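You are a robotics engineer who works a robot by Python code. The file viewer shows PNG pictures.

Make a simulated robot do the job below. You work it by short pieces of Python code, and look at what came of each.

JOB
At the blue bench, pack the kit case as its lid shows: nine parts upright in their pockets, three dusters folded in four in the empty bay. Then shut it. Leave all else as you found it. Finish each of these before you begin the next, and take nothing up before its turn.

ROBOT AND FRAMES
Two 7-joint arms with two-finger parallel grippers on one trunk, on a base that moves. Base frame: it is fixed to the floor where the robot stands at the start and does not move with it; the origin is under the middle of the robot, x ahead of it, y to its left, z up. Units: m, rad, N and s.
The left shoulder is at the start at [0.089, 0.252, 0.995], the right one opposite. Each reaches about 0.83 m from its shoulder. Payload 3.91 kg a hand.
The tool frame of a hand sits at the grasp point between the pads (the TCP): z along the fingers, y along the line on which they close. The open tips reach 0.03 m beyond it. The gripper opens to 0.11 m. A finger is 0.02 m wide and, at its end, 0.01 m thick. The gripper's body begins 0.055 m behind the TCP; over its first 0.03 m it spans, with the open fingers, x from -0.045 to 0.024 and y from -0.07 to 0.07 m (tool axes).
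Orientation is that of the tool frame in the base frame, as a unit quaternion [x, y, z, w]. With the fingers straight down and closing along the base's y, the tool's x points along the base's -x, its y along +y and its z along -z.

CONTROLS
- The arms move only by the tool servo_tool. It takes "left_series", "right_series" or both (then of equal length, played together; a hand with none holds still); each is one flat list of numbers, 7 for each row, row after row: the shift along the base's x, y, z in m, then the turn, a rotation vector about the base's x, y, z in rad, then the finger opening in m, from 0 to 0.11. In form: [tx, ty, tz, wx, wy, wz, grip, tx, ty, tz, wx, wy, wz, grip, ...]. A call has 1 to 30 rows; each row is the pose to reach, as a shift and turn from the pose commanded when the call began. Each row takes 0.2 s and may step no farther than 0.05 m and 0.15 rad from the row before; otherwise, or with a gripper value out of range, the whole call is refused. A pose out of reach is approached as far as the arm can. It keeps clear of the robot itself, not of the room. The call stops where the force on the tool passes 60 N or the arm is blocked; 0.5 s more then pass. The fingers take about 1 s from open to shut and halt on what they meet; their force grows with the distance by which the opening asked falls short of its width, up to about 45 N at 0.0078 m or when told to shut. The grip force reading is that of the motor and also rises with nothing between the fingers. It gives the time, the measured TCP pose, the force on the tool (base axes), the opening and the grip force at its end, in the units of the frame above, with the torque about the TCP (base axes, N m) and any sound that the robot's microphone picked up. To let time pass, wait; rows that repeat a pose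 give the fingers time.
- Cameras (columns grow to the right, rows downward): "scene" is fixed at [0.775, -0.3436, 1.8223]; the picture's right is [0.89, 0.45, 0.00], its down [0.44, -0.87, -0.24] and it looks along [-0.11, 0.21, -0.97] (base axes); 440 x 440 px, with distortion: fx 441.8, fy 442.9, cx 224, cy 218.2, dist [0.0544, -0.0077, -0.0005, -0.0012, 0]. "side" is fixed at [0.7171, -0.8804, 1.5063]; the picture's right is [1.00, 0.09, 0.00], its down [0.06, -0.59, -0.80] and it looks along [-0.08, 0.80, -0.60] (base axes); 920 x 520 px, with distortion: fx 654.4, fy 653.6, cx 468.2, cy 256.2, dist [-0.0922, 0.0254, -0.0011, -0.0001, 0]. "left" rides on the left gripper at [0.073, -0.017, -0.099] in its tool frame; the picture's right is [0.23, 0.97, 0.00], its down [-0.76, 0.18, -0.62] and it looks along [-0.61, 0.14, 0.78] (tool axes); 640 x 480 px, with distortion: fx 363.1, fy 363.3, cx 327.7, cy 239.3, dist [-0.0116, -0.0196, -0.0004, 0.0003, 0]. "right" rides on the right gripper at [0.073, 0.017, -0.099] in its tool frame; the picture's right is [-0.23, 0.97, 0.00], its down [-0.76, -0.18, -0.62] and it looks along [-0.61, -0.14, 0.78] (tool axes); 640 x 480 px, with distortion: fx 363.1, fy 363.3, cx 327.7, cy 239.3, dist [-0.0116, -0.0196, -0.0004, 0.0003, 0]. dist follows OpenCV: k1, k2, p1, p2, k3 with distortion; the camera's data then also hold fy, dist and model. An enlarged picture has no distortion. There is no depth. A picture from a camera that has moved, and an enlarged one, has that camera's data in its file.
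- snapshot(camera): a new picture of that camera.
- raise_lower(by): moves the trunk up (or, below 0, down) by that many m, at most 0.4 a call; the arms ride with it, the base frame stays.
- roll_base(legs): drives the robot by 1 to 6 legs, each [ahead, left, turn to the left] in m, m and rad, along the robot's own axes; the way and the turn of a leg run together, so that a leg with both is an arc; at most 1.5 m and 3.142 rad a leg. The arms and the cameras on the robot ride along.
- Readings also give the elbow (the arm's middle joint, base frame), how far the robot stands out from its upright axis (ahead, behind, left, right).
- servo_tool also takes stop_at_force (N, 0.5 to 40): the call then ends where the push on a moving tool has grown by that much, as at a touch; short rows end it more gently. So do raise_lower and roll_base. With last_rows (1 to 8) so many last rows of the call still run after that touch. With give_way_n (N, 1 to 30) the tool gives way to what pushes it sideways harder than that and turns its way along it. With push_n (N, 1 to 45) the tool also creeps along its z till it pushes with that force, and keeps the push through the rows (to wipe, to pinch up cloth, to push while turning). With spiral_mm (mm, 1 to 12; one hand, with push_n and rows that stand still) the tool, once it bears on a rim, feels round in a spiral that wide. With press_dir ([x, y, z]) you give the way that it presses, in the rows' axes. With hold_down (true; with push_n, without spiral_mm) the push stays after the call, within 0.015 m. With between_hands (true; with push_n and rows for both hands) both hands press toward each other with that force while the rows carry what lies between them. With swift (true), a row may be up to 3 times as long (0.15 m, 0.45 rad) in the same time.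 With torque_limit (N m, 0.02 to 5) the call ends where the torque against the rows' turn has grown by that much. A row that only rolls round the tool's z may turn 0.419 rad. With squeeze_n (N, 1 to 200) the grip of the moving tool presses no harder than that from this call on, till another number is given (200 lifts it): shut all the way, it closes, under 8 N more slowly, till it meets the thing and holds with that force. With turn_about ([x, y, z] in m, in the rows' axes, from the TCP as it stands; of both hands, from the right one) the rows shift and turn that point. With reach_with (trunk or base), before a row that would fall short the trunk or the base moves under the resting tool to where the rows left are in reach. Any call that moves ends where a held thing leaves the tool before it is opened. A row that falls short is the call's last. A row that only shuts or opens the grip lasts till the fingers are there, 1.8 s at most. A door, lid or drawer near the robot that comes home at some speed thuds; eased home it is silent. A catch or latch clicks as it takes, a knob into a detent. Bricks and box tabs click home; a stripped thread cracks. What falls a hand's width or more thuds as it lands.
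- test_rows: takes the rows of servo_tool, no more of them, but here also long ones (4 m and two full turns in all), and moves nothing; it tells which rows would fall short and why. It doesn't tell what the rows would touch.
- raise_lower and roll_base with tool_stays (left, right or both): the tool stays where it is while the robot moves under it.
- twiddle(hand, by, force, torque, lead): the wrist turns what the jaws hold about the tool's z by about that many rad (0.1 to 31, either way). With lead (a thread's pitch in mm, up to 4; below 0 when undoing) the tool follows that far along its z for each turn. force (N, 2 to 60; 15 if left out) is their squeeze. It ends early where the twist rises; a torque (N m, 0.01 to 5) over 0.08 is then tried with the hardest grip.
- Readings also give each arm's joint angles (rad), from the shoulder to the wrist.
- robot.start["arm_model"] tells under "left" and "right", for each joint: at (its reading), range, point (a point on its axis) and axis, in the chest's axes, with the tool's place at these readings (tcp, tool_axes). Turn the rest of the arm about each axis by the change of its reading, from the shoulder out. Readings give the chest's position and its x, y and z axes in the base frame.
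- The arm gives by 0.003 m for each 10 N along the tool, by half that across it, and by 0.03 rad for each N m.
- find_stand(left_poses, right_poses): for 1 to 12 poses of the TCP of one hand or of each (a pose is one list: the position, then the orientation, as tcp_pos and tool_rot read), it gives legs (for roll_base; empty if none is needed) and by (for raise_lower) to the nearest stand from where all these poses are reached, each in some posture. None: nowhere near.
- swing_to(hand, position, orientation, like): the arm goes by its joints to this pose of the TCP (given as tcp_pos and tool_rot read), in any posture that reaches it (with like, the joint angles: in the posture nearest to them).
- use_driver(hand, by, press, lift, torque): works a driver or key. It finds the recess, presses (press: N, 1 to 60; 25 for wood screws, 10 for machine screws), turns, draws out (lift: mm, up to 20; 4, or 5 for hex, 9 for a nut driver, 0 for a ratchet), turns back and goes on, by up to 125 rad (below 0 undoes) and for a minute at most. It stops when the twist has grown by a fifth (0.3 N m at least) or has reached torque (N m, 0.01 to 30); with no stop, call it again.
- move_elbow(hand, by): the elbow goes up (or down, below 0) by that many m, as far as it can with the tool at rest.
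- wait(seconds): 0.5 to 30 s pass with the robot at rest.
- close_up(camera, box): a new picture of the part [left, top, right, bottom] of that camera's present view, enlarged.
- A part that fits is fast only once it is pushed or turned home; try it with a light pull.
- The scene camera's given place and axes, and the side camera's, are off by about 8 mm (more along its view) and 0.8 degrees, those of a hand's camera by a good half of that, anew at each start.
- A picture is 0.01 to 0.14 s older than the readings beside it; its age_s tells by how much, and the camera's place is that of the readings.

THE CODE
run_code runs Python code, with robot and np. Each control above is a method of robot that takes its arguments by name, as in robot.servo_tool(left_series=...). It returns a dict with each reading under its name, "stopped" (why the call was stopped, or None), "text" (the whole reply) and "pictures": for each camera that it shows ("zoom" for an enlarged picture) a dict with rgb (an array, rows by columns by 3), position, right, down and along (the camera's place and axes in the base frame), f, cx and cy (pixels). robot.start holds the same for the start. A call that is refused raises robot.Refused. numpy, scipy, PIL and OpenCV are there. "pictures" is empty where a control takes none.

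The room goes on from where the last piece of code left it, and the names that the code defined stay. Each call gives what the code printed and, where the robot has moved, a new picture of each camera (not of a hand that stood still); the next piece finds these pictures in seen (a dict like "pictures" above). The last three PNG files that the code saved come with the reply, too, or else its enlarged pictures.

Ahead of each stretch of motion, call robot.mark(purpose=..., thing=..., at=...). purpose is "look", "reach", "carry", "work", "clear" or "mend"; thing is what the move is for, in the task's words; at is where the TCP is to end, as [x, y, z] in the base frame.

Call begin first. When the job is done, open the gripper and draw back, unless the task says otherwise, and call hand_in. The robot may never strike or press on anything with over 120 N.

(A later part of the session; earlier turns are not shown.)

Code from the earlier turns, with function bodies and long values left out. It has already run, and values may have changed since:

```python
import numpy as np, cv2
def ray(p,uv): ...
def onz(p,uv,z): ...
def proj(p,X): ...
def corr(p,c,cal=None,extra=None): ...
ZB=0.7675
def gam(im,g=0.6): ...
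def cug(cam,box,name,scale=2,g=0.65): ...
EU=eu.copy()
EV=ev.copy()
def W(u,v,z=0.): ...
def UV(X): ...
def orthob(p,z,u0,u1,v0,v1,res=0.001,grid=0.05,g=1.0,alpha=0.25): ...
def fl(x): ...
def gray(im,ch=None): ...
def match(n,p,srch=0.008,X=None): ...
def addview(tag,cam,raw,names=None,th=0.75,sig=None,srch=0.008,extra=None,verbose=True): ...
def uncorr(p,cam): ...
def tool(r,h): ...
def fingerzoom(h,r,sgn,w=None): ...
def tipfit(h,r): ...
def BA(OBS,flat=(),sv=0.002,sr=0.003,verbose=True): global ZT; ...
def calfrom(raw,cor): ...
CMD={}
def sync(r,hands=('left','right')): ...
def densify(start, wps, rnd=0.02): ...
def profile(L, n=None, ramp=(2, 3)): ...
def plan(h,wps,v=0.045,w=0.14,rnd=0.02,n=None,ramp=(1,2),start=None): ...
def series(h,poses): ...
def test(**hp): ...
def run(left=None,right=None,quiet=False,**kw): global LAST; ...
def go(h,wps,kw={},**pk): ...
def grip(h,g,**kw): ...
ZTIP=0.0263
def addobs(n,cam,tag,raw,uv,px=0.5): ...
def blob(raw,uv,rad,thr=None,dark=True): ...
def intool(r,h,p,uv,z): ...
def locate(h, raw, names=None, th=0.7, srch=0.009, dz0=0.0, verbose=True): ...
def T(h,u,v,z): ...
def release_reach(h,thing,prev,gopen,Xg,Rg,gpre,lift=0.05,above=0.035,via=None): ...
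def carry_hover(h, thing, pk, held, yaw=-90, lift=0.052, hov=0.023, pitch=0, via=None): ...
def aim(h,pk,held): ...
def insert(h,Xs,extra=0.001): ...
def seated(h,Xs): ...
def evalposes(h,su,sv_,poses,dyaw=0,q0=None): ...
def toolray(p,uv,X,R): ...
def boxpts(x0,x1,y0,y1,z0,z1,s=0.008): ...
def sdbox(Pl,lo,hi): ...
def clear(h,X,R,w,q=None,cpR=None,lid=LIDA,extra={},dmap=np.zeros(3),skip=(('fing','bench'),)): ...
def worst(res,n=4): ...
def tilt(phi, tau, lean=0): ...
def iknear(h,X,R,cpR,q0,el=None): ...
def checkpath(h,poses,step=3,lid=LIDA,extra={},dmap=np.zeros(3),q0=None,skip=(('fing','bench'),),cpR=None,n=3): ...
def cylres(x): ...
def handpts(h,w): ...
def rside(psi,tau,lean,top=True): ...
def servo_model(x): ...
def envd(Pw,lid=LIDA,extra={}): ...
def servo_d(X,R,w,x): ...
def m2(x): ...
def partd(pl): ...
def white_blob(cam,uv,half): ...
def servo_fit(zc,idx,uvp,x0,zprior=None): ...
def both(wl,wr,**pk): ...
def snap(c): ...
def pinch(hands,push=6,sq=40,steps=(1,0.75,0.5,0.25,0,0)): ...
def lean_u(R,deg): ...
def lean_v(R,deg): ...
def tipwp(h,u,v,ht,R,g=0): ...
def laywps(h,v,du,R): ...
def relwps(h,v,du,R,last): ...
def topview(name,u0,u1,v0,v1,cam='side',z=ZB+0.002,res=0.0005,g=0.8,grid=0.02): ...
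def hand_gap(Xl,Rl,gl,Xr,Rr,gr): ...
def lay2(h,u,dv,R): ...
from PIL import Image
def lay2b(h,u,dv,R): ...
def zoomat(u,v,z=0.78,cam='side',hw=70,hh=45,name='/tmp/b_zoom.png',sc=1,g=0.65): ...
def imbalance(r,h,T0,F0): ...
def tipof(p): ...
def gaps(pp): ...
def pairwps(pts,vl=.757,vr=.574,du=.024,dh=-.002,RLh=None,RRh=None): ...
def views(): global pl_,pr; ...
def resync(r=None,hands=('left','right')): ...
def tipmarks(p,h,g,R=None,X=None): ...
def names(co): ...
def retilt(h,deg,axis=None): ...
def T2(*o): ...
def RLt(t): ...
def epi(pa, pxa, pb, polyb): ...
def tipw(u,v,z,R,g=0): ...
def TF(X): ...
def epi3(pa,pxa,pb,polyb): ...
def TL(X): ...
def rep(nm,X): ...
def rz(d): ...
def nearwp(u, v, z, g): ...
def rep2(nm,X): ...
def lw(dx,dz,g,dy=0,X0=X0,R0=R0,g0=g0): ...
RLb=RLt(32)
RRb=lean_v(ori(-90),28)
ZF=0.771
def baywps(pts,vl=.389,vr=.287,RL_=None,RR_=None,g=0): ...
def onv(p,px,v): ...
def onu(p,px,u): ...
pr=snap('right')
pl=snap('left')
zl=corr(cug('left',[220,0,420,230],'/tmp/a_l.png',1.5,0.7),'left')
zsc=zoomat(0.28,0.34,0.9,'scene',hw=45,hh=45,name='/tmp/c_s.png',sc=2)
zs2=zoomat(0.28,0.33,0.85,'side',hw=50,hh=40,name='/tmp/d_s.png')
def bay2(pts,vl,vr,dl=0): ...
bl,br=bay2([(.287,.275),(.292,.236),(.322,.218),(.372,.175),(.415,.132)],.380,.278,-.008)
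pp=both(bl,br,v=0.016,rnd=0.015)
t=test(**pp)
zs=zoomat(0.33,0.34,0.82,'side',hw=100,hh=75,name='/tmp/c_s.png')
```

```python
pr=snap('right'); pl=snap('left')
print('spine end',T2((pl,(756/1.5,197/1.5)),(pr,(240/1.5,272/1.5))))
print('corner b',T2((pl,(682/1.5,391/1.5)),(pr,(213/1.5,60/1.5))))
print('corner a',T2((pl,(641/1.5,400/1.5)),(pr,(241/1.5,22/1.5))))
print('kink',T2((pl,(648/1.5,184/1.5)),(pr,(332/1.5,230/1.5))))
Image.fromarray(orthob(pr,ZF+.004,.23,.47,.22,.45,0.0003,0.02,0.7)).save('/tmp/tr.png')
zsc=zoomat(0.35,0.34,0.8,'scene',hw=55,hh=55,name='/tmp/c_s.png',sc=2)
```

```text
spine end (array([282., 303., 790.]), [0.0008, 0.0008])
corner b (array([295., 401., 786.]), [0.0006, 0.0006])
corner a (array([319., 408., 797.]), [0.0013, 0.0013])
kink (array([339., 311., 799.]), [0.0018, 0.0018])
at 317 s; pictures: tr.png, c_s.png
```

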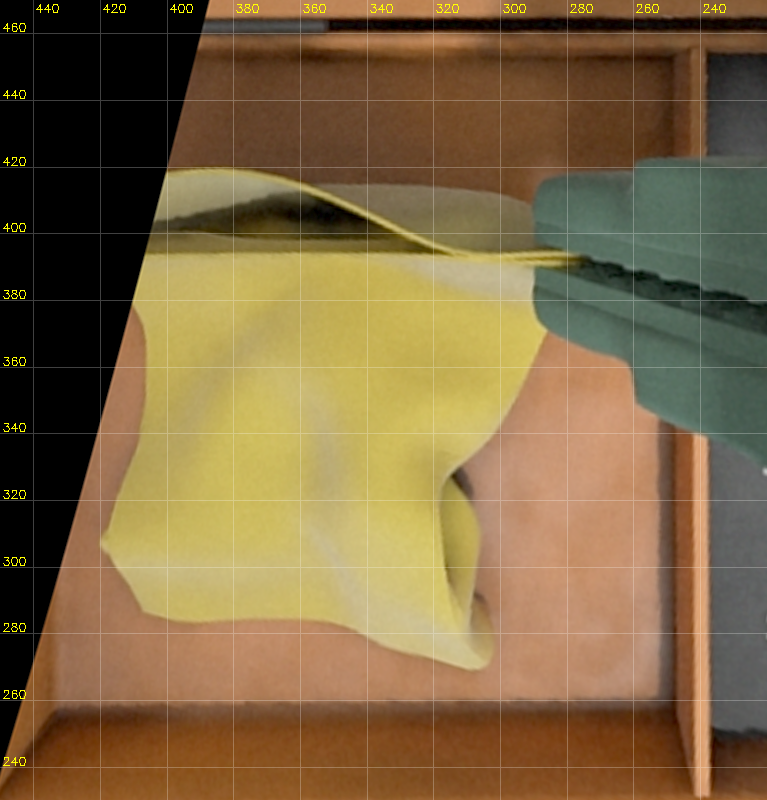

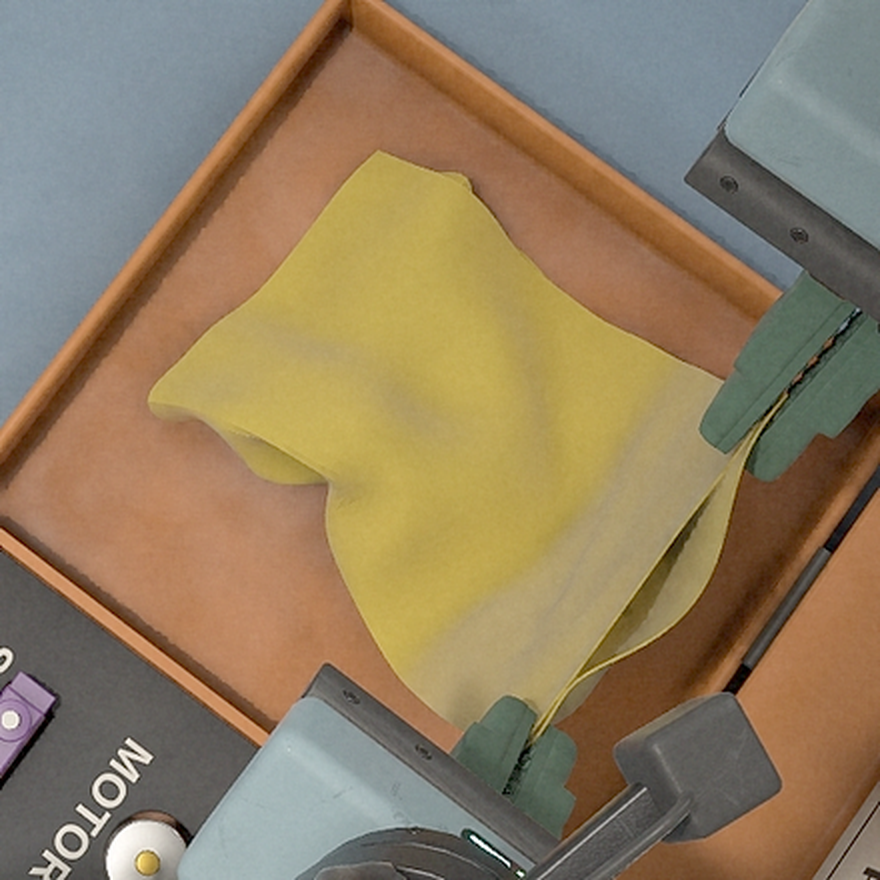

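```python
zl=corr(cug('left',[370,180,500,285],'/tmp/a_l.png',1.5,0.7),'left')
zr=corr(cug('right',[120,0,330,200],'/tmp/b_r.png',1.5,0.7),'right')
zsc=zoomat(0.32,0.36,0.79,'scene',hw=36,hh=36,name='/tmp/c_s.png',sc=2)
```

```text
at 317 s; pictures: a_l.png, b_r.png, c_s.png
```

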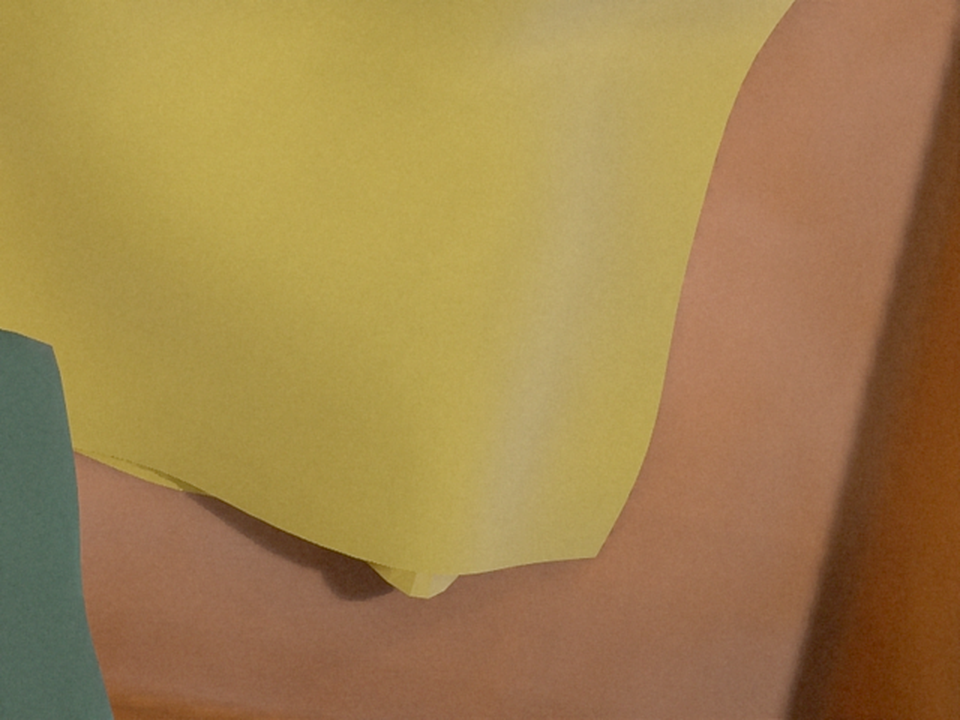

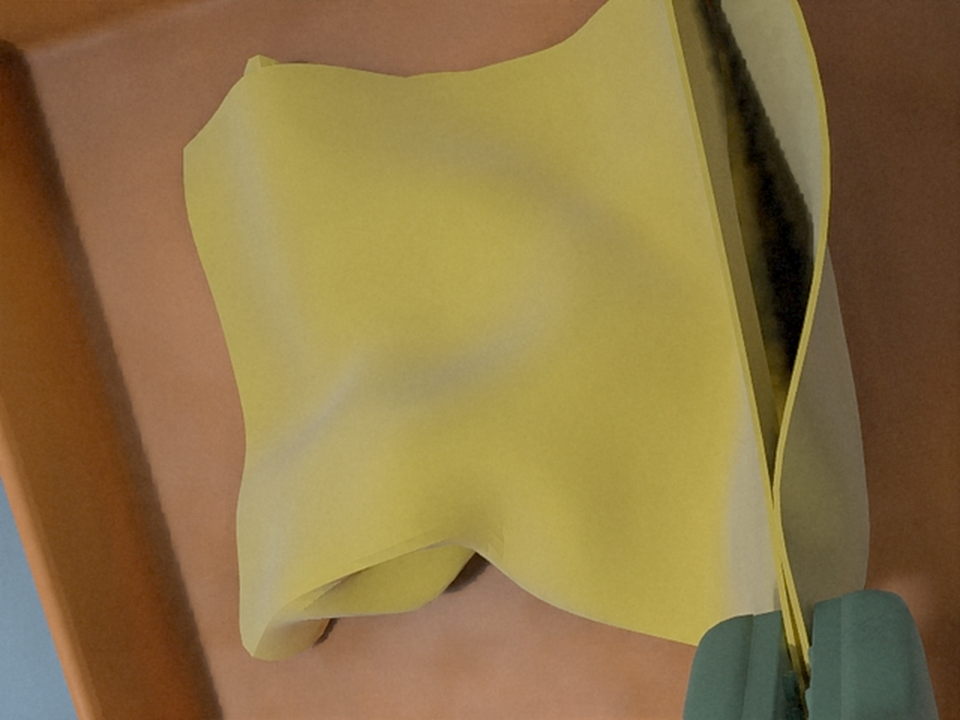

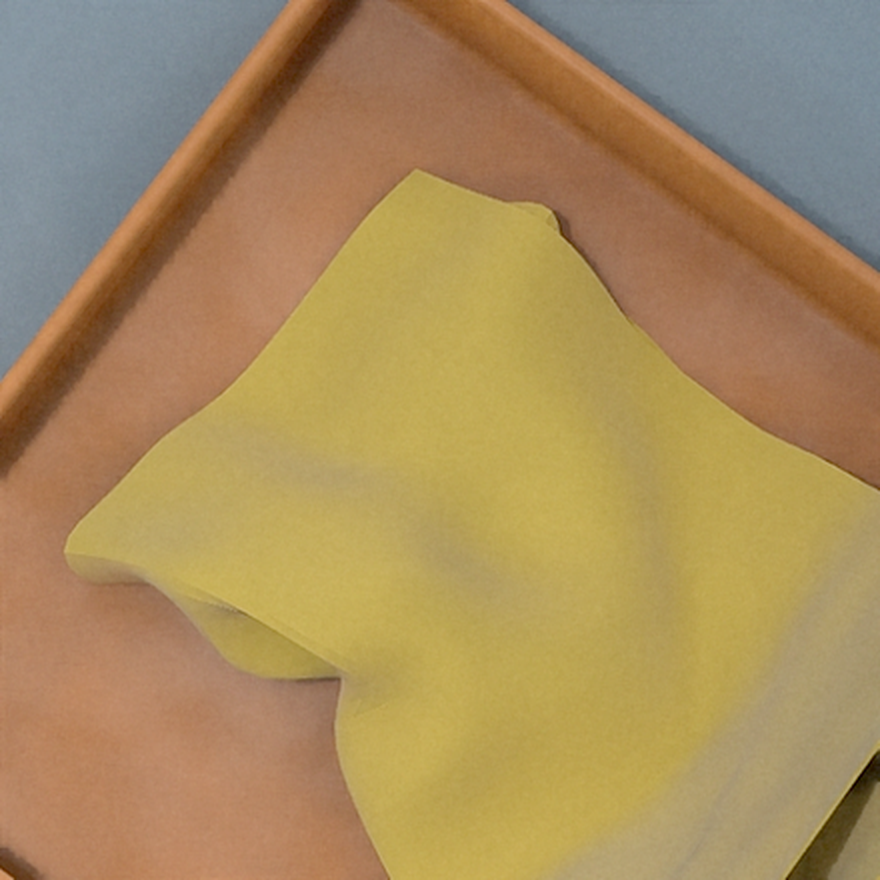

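```python
bl,br=bay2([(.375,.19),(.30,.275),(.255,.298),(.215,.285),(.215,.252),(.30,.222),(.375,.182),(.413,.137)],.381,.280,-.011)
pp=both(bl,br,v=0.022,rnd=0.018)
print(len(pp['left']),gaps(pp)); t=test(**pp); print(t); assert 'every row' in t
robot.mark(purpose='mend',thing='yellow duster',at=fl(br[-1][0]))
r=run(**pp)
zsc=zoomat(0.35,0.34,0.8,'scene',hw=55,hh=55,name='/tmp/c_s.png',sc=2)
for c in ('left','right'):
    Image.fromarray(gam(snap(c)['rgb'],0.7)).resize((960,720),Image.LANCZOS).save('/tmp/a_%s.png'%c)
```

```text
26 [(55, 102), (55, 101), (55, 101), (55, 101), (55, 101), (55, 101), (55, 101), (55, 101), (55, 101), (55, 101), (55, 101), (55, 101), (55, 101), (55, 101), (55, 101), (55, 101), (55, 101), (55, 101), (55, 101), (55, 101), (55, 101), (55, 101), (55, 101), (55, 101), (55, 101), (55, 101)]
every row is in reach
t=322.2 stopped=None
  left uvz [412.9 392.6 918.2] ypr [ 90.1 -32.3   0.2] w 0.0021 gf 45.2 F [-2.3, -3.6, 1.1] q [ 2.12  0.18 -1.66  1.13 -1.15  1.07 -0.74] el [0.21 0.72 1.1 ]
  right uvz [413.  266.9 930.3] ypr [-89.9 -28.2   0. ] w 0.0018 gf 45.2 F [0.4, 3.4, -0.5] q [ 1.93  0.65 -1.27  1.36 -1.36  1.42 -0.89] el [0.16 0.01 1.05]
   > left joints allow a turn about the tool's z of: [2.269, -4.189] | right joints allow a turn about the tool's z of: [4.014, -2.094]
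at 323 s; pictures: scene, right, side, c_s.png, a_left.png, a_right.png
```

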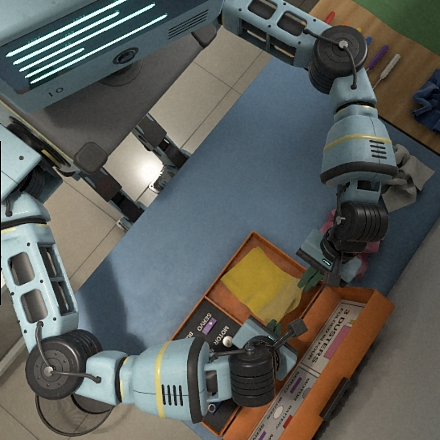

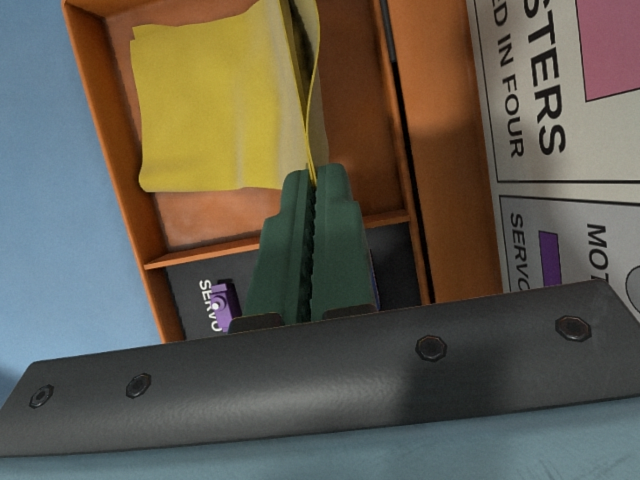

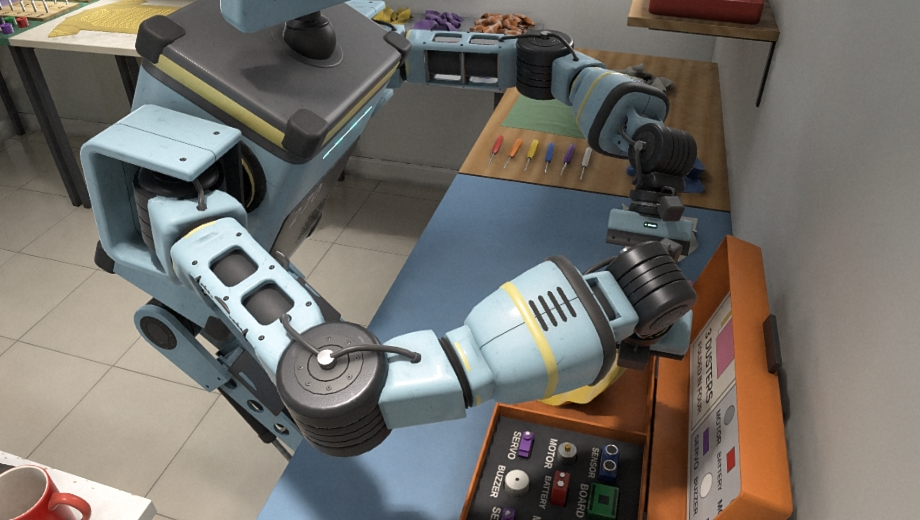

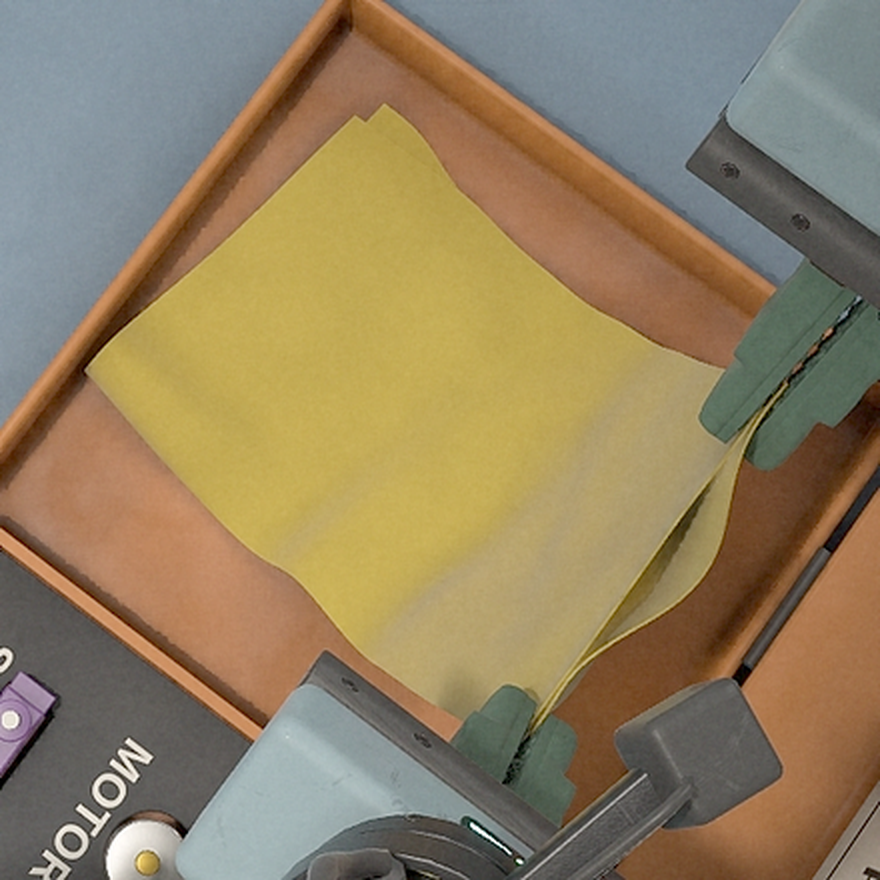

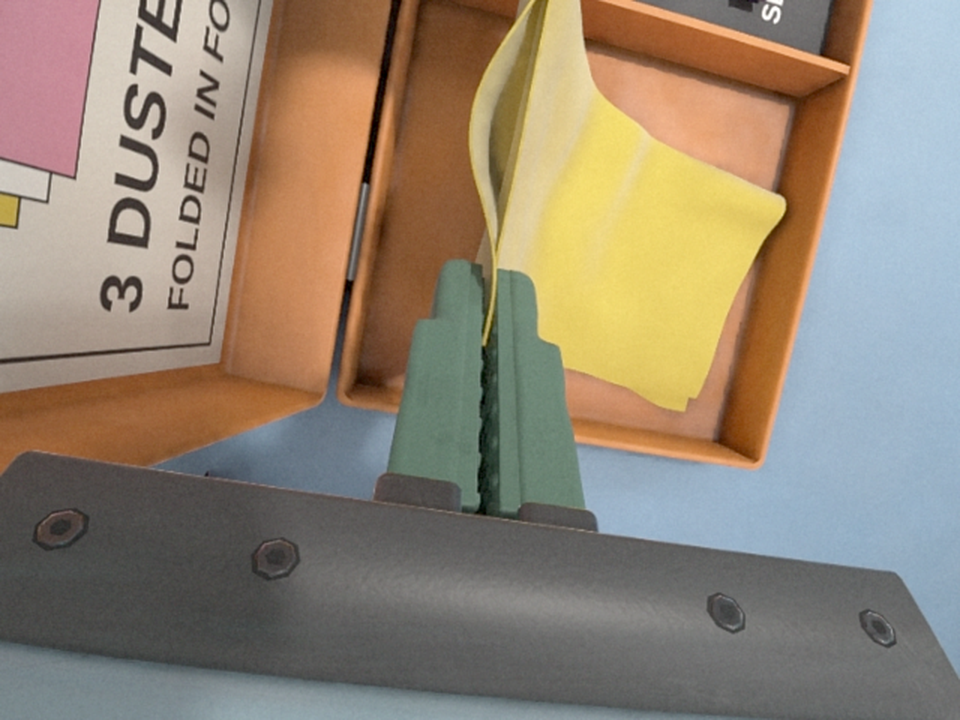

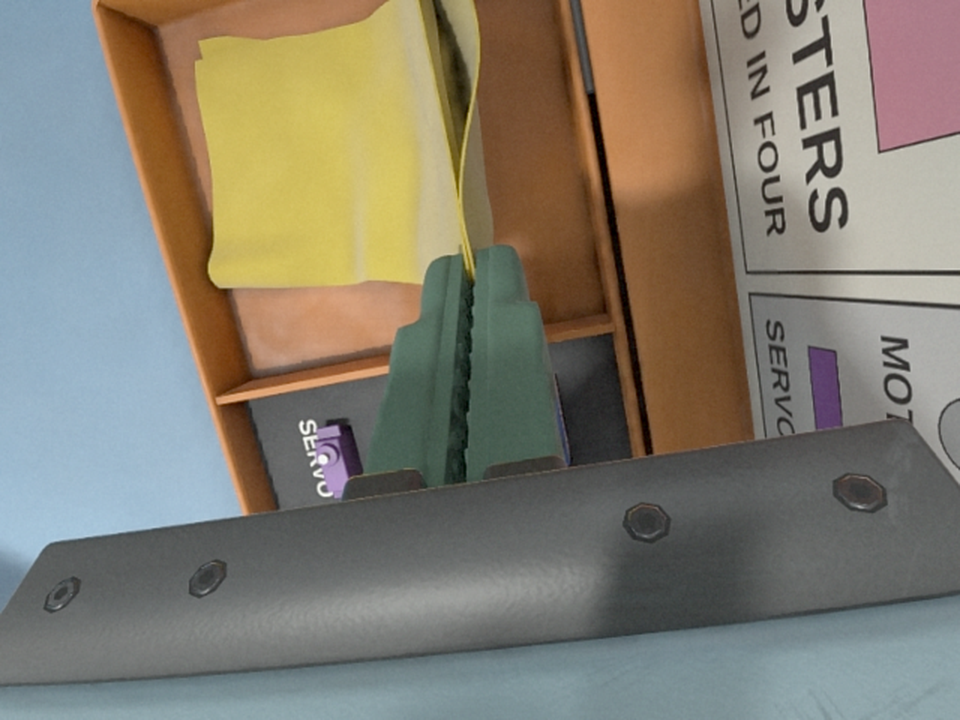

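```python
pr=snap('right'); pl=snap('left')
print('spine end',T2((pl,(785/1.5,203/1.5)),(pr,(213/1.5,282/1.5))))
print('corner b',T2((pl,(697/1.5,398/1.5)),(pr,(195/1.5,61/1.5))))
print('corner a',T2((pl,(684/1.5,411/1.5)),(pr,(198/1.5,41/1.5))))
print('scene', [np.round(UV(onz(zsc,(x/2,y/2),z))*1000) for x,y,z in ((85,370,.785),(358,116,.776),(385,103,.776))])
Image.fromarray(orthob(pr,ZF+.006,.23,.47,.22,.45,0.0003,0.02,0.7)).save('/tmp/tr.png')
Image.fromarray(orthob(pl,ZF+.006,.23,.47,.22,.45,0.0003,0.02,0.7)).save('/tmp/tl.png')
```

```text
spine end (array([260., 303., 786.]), [0.0015, 0.0015])
corner b (array([283., 406., 788.]), [0.0018, 0.0018])
corner a (array([288., 413., 789.]), [0.0023, 0.0023])
scene [array([255., 296., 785.]), array([273., 408., 776.]), array([277., 416., 776.])]
at 323 s; pictures: tr.png, tl.png
```

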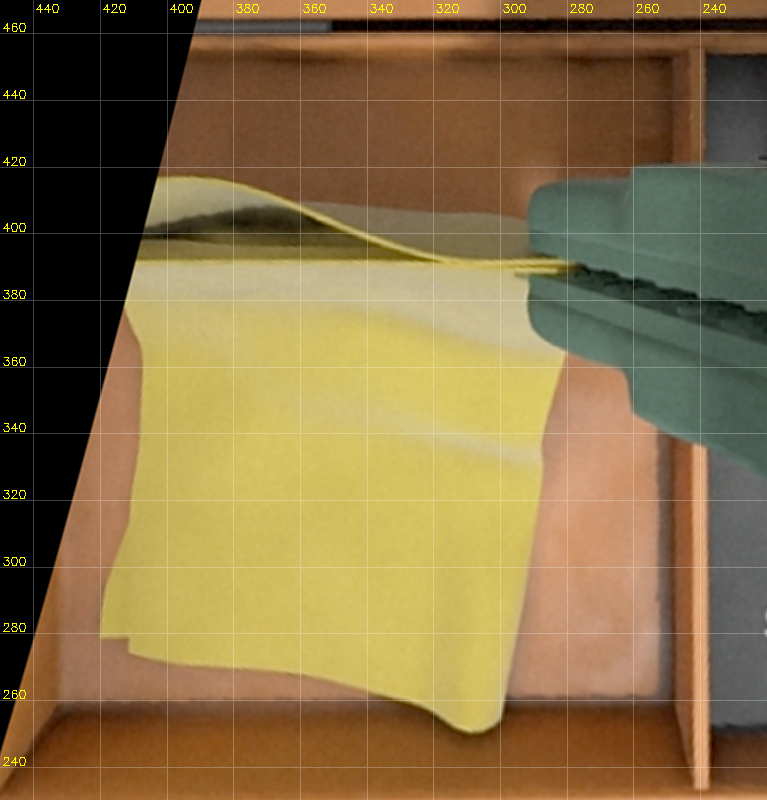

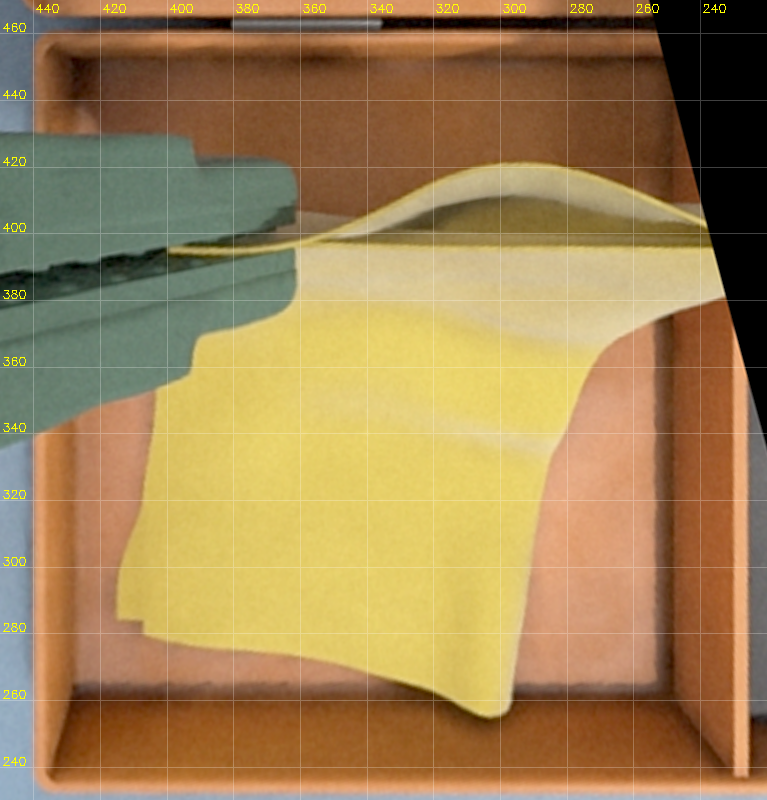

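```python
def foldwps(L,Rr_,yaw,lean,RL_=None,RR_=None):
    # L,Rr_: lists of (u,v,z); yaw, lean lists
    RL_=RL_ or RLb; RR_=RR_ or RRb
    return ([tipw(*p,rz(y)*lean_u(RL_,a)) for p,y,a in zip(L,yaw,lean)],[tipw(*p,rz(y)*lean_u(RR_,a)) for p,y,a in zip(Rr_,yaw,lean)])
Lp=[(.400,.383,.880),(.360,.388,.858),(.320,.394,.825),(.294,.398,.792)]
Rp=[(.393,.283,.890),(.346,.288,.867),(.303,.295,.835),(.277,.299,.802)]
bl,br=foldwps(Lp,Rp,[-3,-7,-10,-10],[3,10,17,20])
pp=both(bl,br,v=0.016,w=0.08,rnd=0.02)
print(len(pp['left']),gaps(pp)); t=test(**pp); print(t); assert 'every row' in t
checkpath('left',pp['left'],step=3); checkpath('right',pp['right'],step=3)
```

```text
13 [(55, 101), (55, 101), (55, 101), (55, 101), (56, 101), (56, 101), (56, 101), (56, 101), (55, 101), (55, 101), (55, 101), (54, 100), (54, 100)]
every row is in reach
0 [407. 396. 912.] e0.000 m0.61 el [0.21 0.73 1.1 ] [('body-lid', 36), ('fing-lid', 69), ('cam-lid', 79)]
3 [373. 400. 888.] e0.000 m0.71 el [0.2  0.76 1.09] [('body-lid', 64), ('fing-case', 66), ('fing-lid', 90)]
6 [339. 405. 865.] e0.000 m0.76 el [0.19 0.79 1.09] [('fing-case', 44), ('body-case', 89), ('body-lid', 94)]
9 [308. 410. 837.] e0.000 m0.68 el [0.19 0.8  1.09] [('fing-case', 23), ('body-case', 62), ('body-bench', 87)]
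12 [289. 413. 813.] e0.000 m0.64 el [0.19 0.8  1.07] [('fing-case', 6), ('body-case', 44), ('body-bench', 61)]
0 [405. 269. 925.] e0.000 m0.63 el [0.15 0.   1.05] [('body-lid', 51), ('cam-lid', 84), ('wrist-lid', 94)]
3 [365. 274. 901.] e0.000 m0.79 el [ 0.12 -0.03  1.04] [('fing-case', 78), ('body-lid', 101), ('fing-lid', 104)]
6 [325. 279. 879.] e0.000 m0.54 el [ 0.1  -0.06  1.03] [('fing-case', 61), ('body-case', 102), ('fing-lid', 126)]
9 [289. 285. 850.] e0.000 m0.36 el [ 0.08 -0.07  1.02] [('fing-case', 40), ('body-case', 70), ('body-bench', 104)]
12 [267. 288. 824.] e0.000 m0.29 el [ 0.07 -0.07  1.  ] [('fing-case', 11), ('body-case', 47), ('body-bench', 75)]
at 323 s; pictures: scene, side
```

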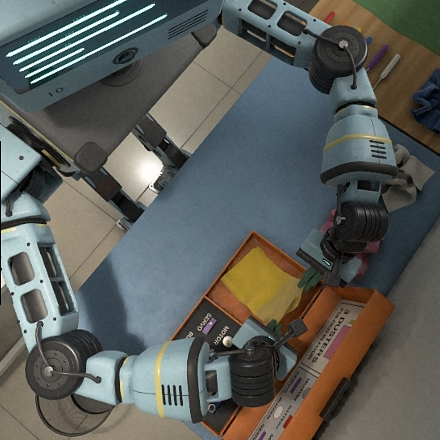

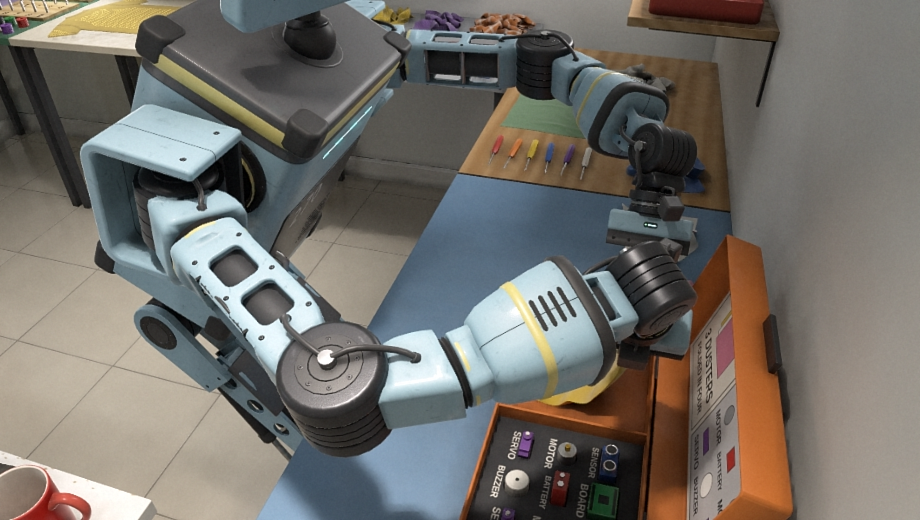

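```python
Lp[-1]=(.294,.396,.794); Rp[-1]=(.277,.297,.802)
bl,br=foldwps(Lp,Rp,[-3,-7,-10,-10],[3,10,17,20])
pp=both(bl,br,v=0.016,w=0.08,rnd=0.02)
robot.mark(purpose='work',thing='yellow duster',at=fl(br[-1][0]))
r=run(**pp)
zsc=zoomat(0.35,0.34,0.8,'scene',hw=55,hh=55,name='/tmp/c_s.png',sc=2)
for c in ('left','right'):
    Image.fromarray(gam(snap(c)['rgb'],0.7)).resize((960,720),Image.LANCZOS).save('/tmp/a_%s.png'%c)
```

```text
t=325.8 stopped=None
  left uvz [289.4 409.5 815.3] ypr [ 67.9 -30.  -23.1] w 0.0021 gf 44.6 F [-1.9, -3.0, 1.3] q [ 2.06  0.42 -1.92  1.85 -1.92  0.6  -0.26] el [0.19 0.8  1.07]
  right uvz [267.4 285.7 823.9] ypr [-89.5 -26.1  22.3] w 0.0018 gf 45.2 F [0.9, 2.6, -0.4] q [ 1.65  0.98 -1.45  2.22 -2.18  0.99 -0.16] el [ 0.07 -0.07  1.01]
   > left joints allow a turn about the tool's z of: [4.014, -4.189] | right joints allow a turn about the tool's z of: [4.363, -3.491]
at 326 s; pictures: scene, right, left, side, c_s.png, a_left.png, a_right.png
```

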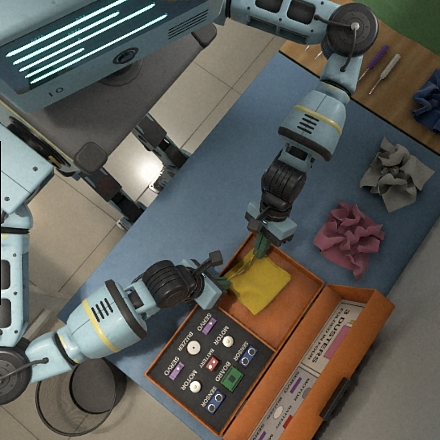

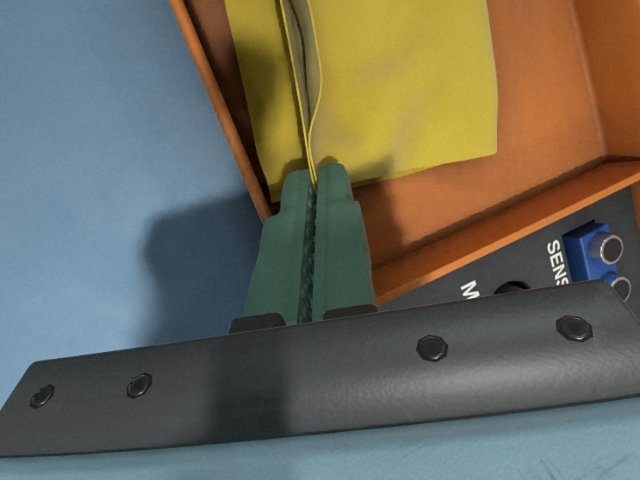

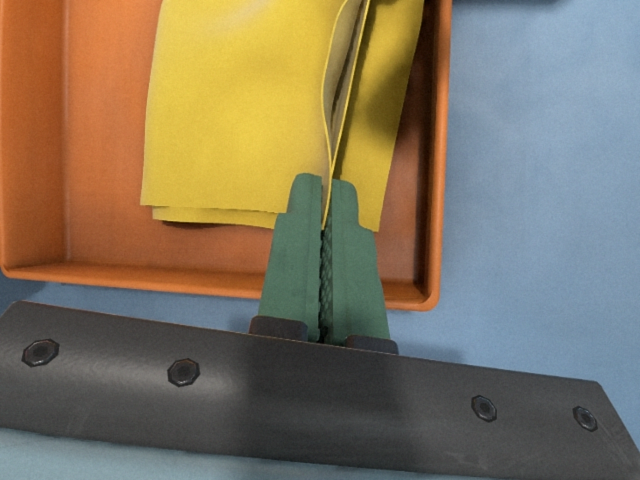

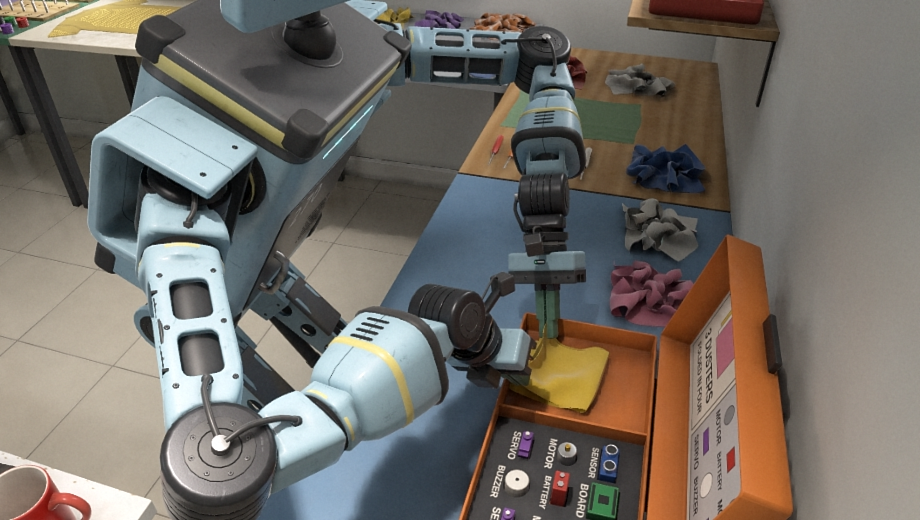

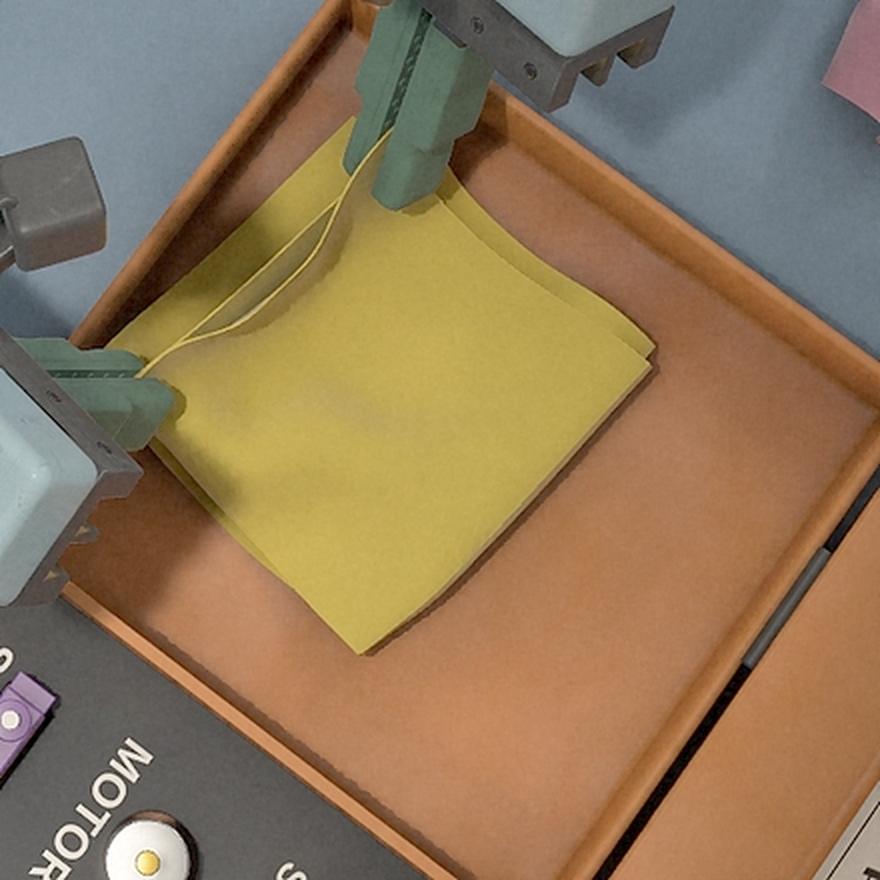

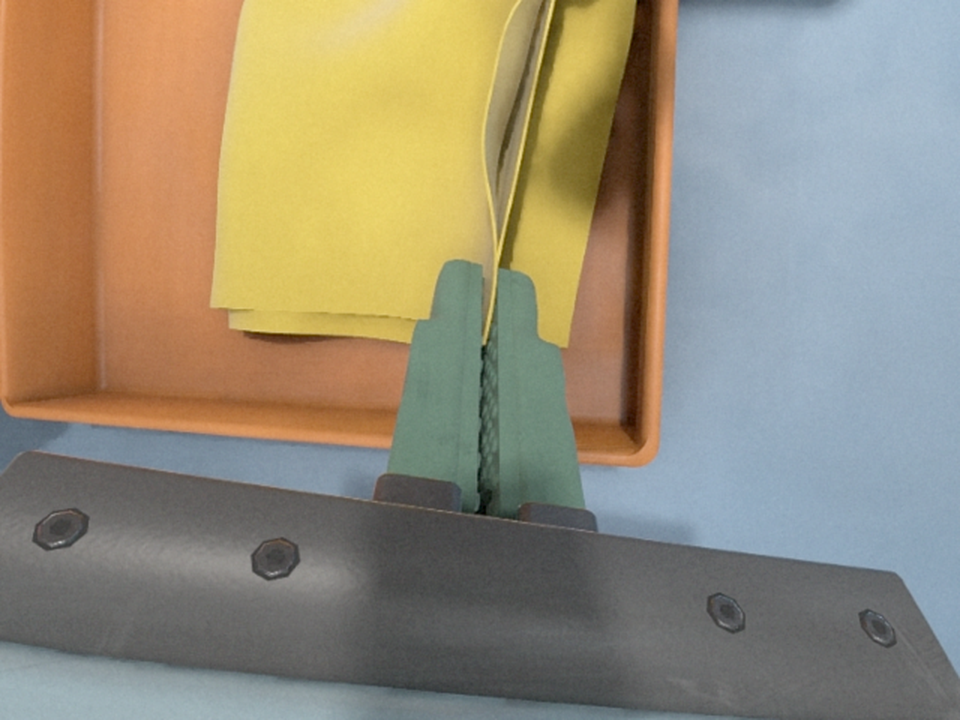

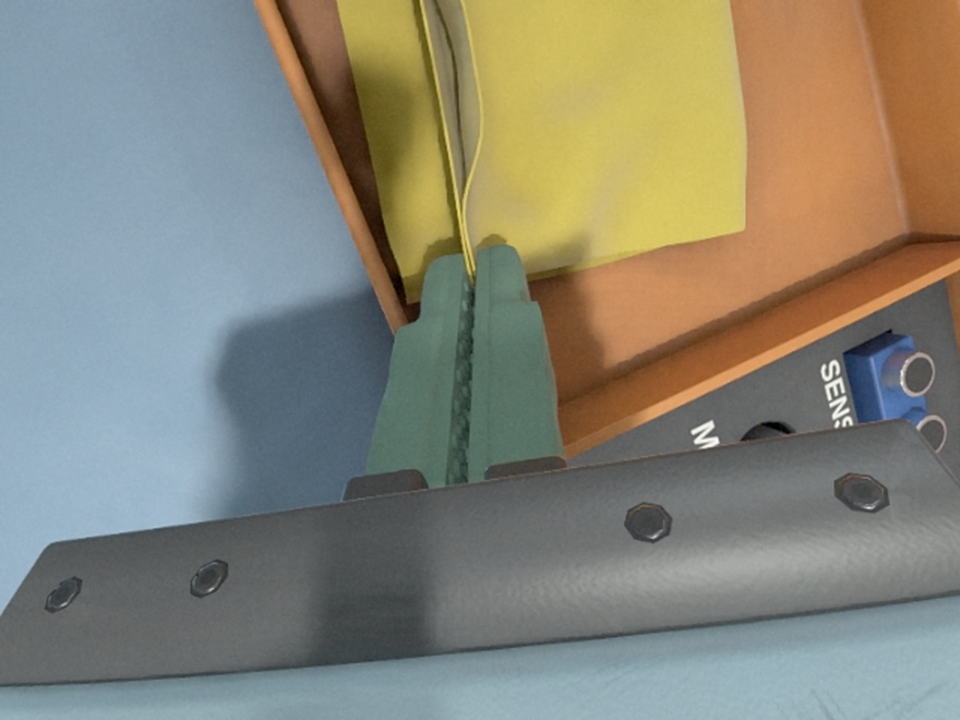

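```python
def rel(h,du,dv,dz,g,R=None):
    X,R0,_=CMD[h]; t=X+R0.apply([0,0,ZTIP])+du*EU+dv*EV+np.array([0,0,dz]); R=R or R0
    return (t-R.apply([0,0,ZTIP]),R,g)
L_=[list(rel('left',0,0,.001,.013)),list(rel('left',0,0,.001,.013))]; R_=[list(rel('right',0,0,.002,.013)),list(rel('right',0,0,.002,.013))]
wl=[rel('left',-.010,.004,.016,.014),rel('left',-.022,.018,.05,.02),rel('left',-.03,.06,.13,.03)]
wr=[rel('right',-.008,-.004,.016,.014),rel('right',-.022,-.016,.05,.02),rel('right',-.02,-.02,.13,.03)]
n=9
pp=dict(left=L_+plan('left',wl,n=n,start=L_[-1],ramp=(3,2)),right=R_+plan('right',wr,n=n,start=R_[-1],ramp=(3,2)))
print(gaps(pp)); t=test(**pp); print(t); assert 'every row' in t
robot.mark(purpose='clear',thing='yellow duster',at=fl(wr[-1][0]))
r=run(**pp)
zsc=zoomat(0.35,0.34,0.8,'scene',hw=55,hh=55,name='/tmp/c_s.png',sc=2)
zs=zoomat(0.34,0.34,0.79,'side',hw=90,hh=60,name='/tmp/d_s.png')
```

```text
[(54, 100), (54, 100), (57, 103), (63, 109), (73, 120), (87, 133), (99, 145), (109, 155), (120, 166), (129, 175), (133, 179)]
every row is in reach
t=329.2 stopped=None
  left uvz [259.  469.8 944.7] ypr [ 67.9 -29.9 -23.3] w 0.0308 gf 0.1 F [-1.2, -0.2, 1.1] q [ 2.34  0.66 -1.84  2.13 -1.63  0.74 -0.34] el [0.15 0.87 1.15]
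  right uvz [246.8 265.6 953.8] ypr [-89.3 -26.1  22.5] w 0.0297 gf 0.1 F [0.2, 0.2, -0.3] q [ 1.91  1.09 -1.29  2.37 -1.82  1.18 -0.18] el [ 0.06 -0.09  1.07]
   > left joints allow a turn about the tool's z of: [2.618, -3.316] | right joints allow a turn about the tool's z of: [3.142, -2.793]
at 329 s; pictures: scene, right, left, side, c_s.png, d_s.png
```

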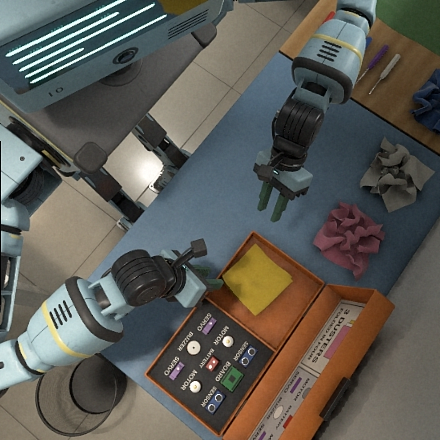

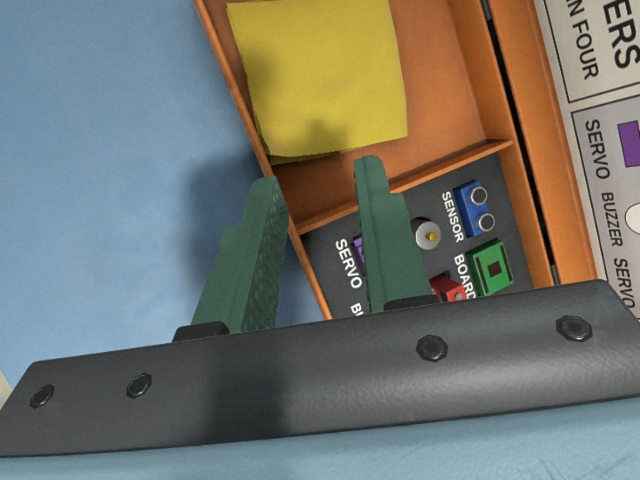

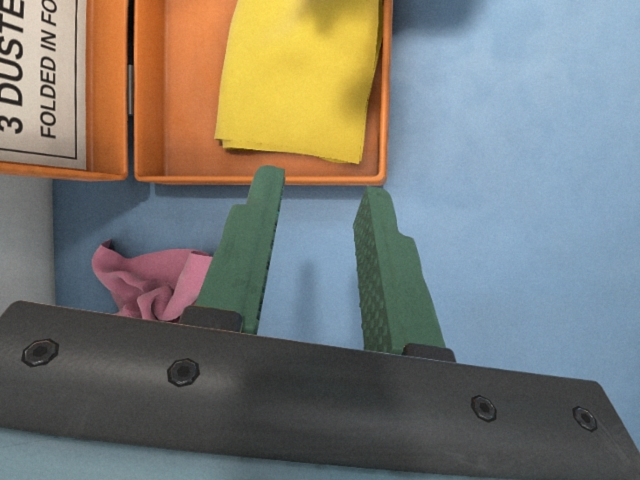

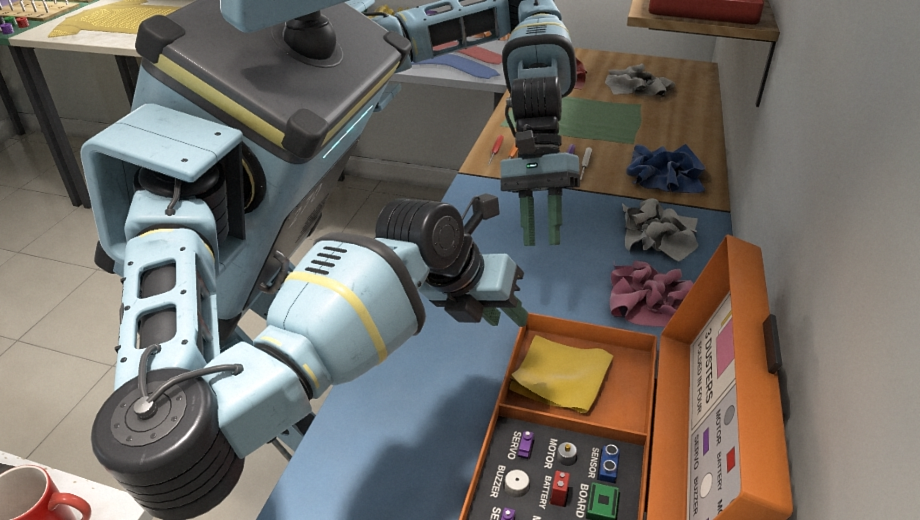

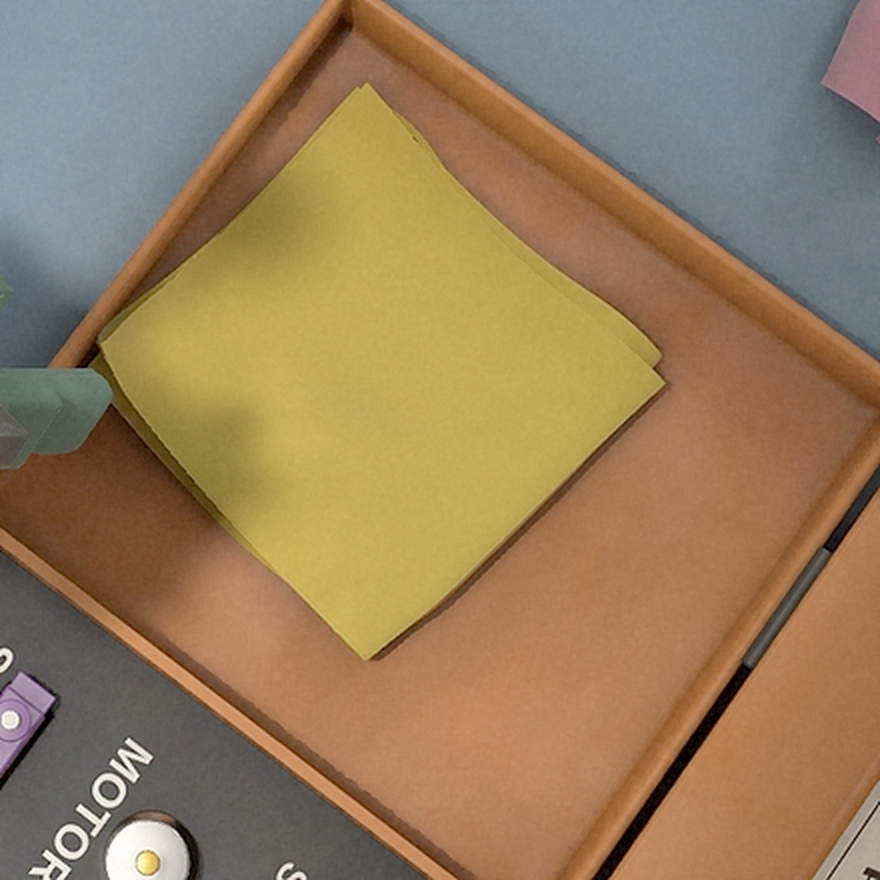

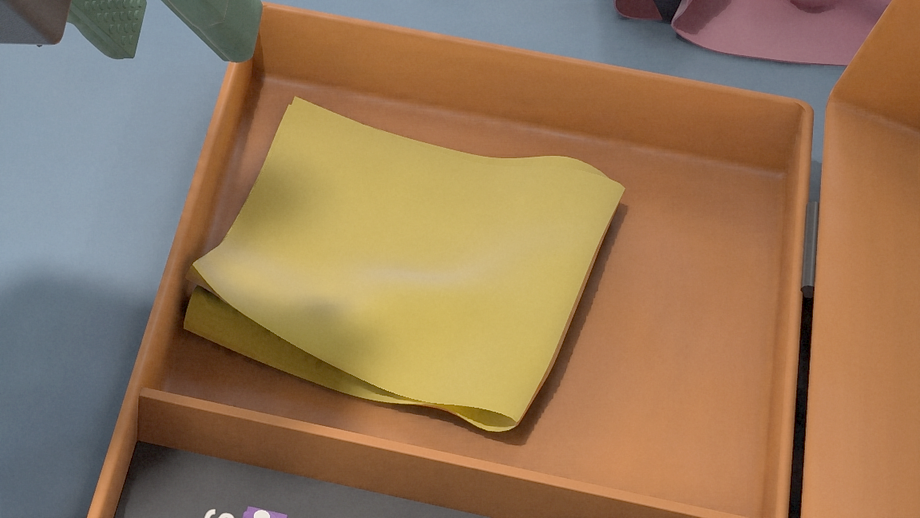

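```python
zsc=zoomat(0.46,0.76,0.785,'scene',hw=38,hh=42,name='/tmp/c_s.png',sc=2.2)
zs=zoomat(0.46,0.76,0.785,'side',hw=60,hh=38,name='/tmp/d_s.png',sc=1.3)
Image.fromarray(orthob(zsc,ZB+.01,.34,.59,.63,.89,0.0003,0.02,0.8)).save('/tmp/e_o.png')
```

```text
at 329 s; pictures: c_s.png, d_s.png, e_o.png
```

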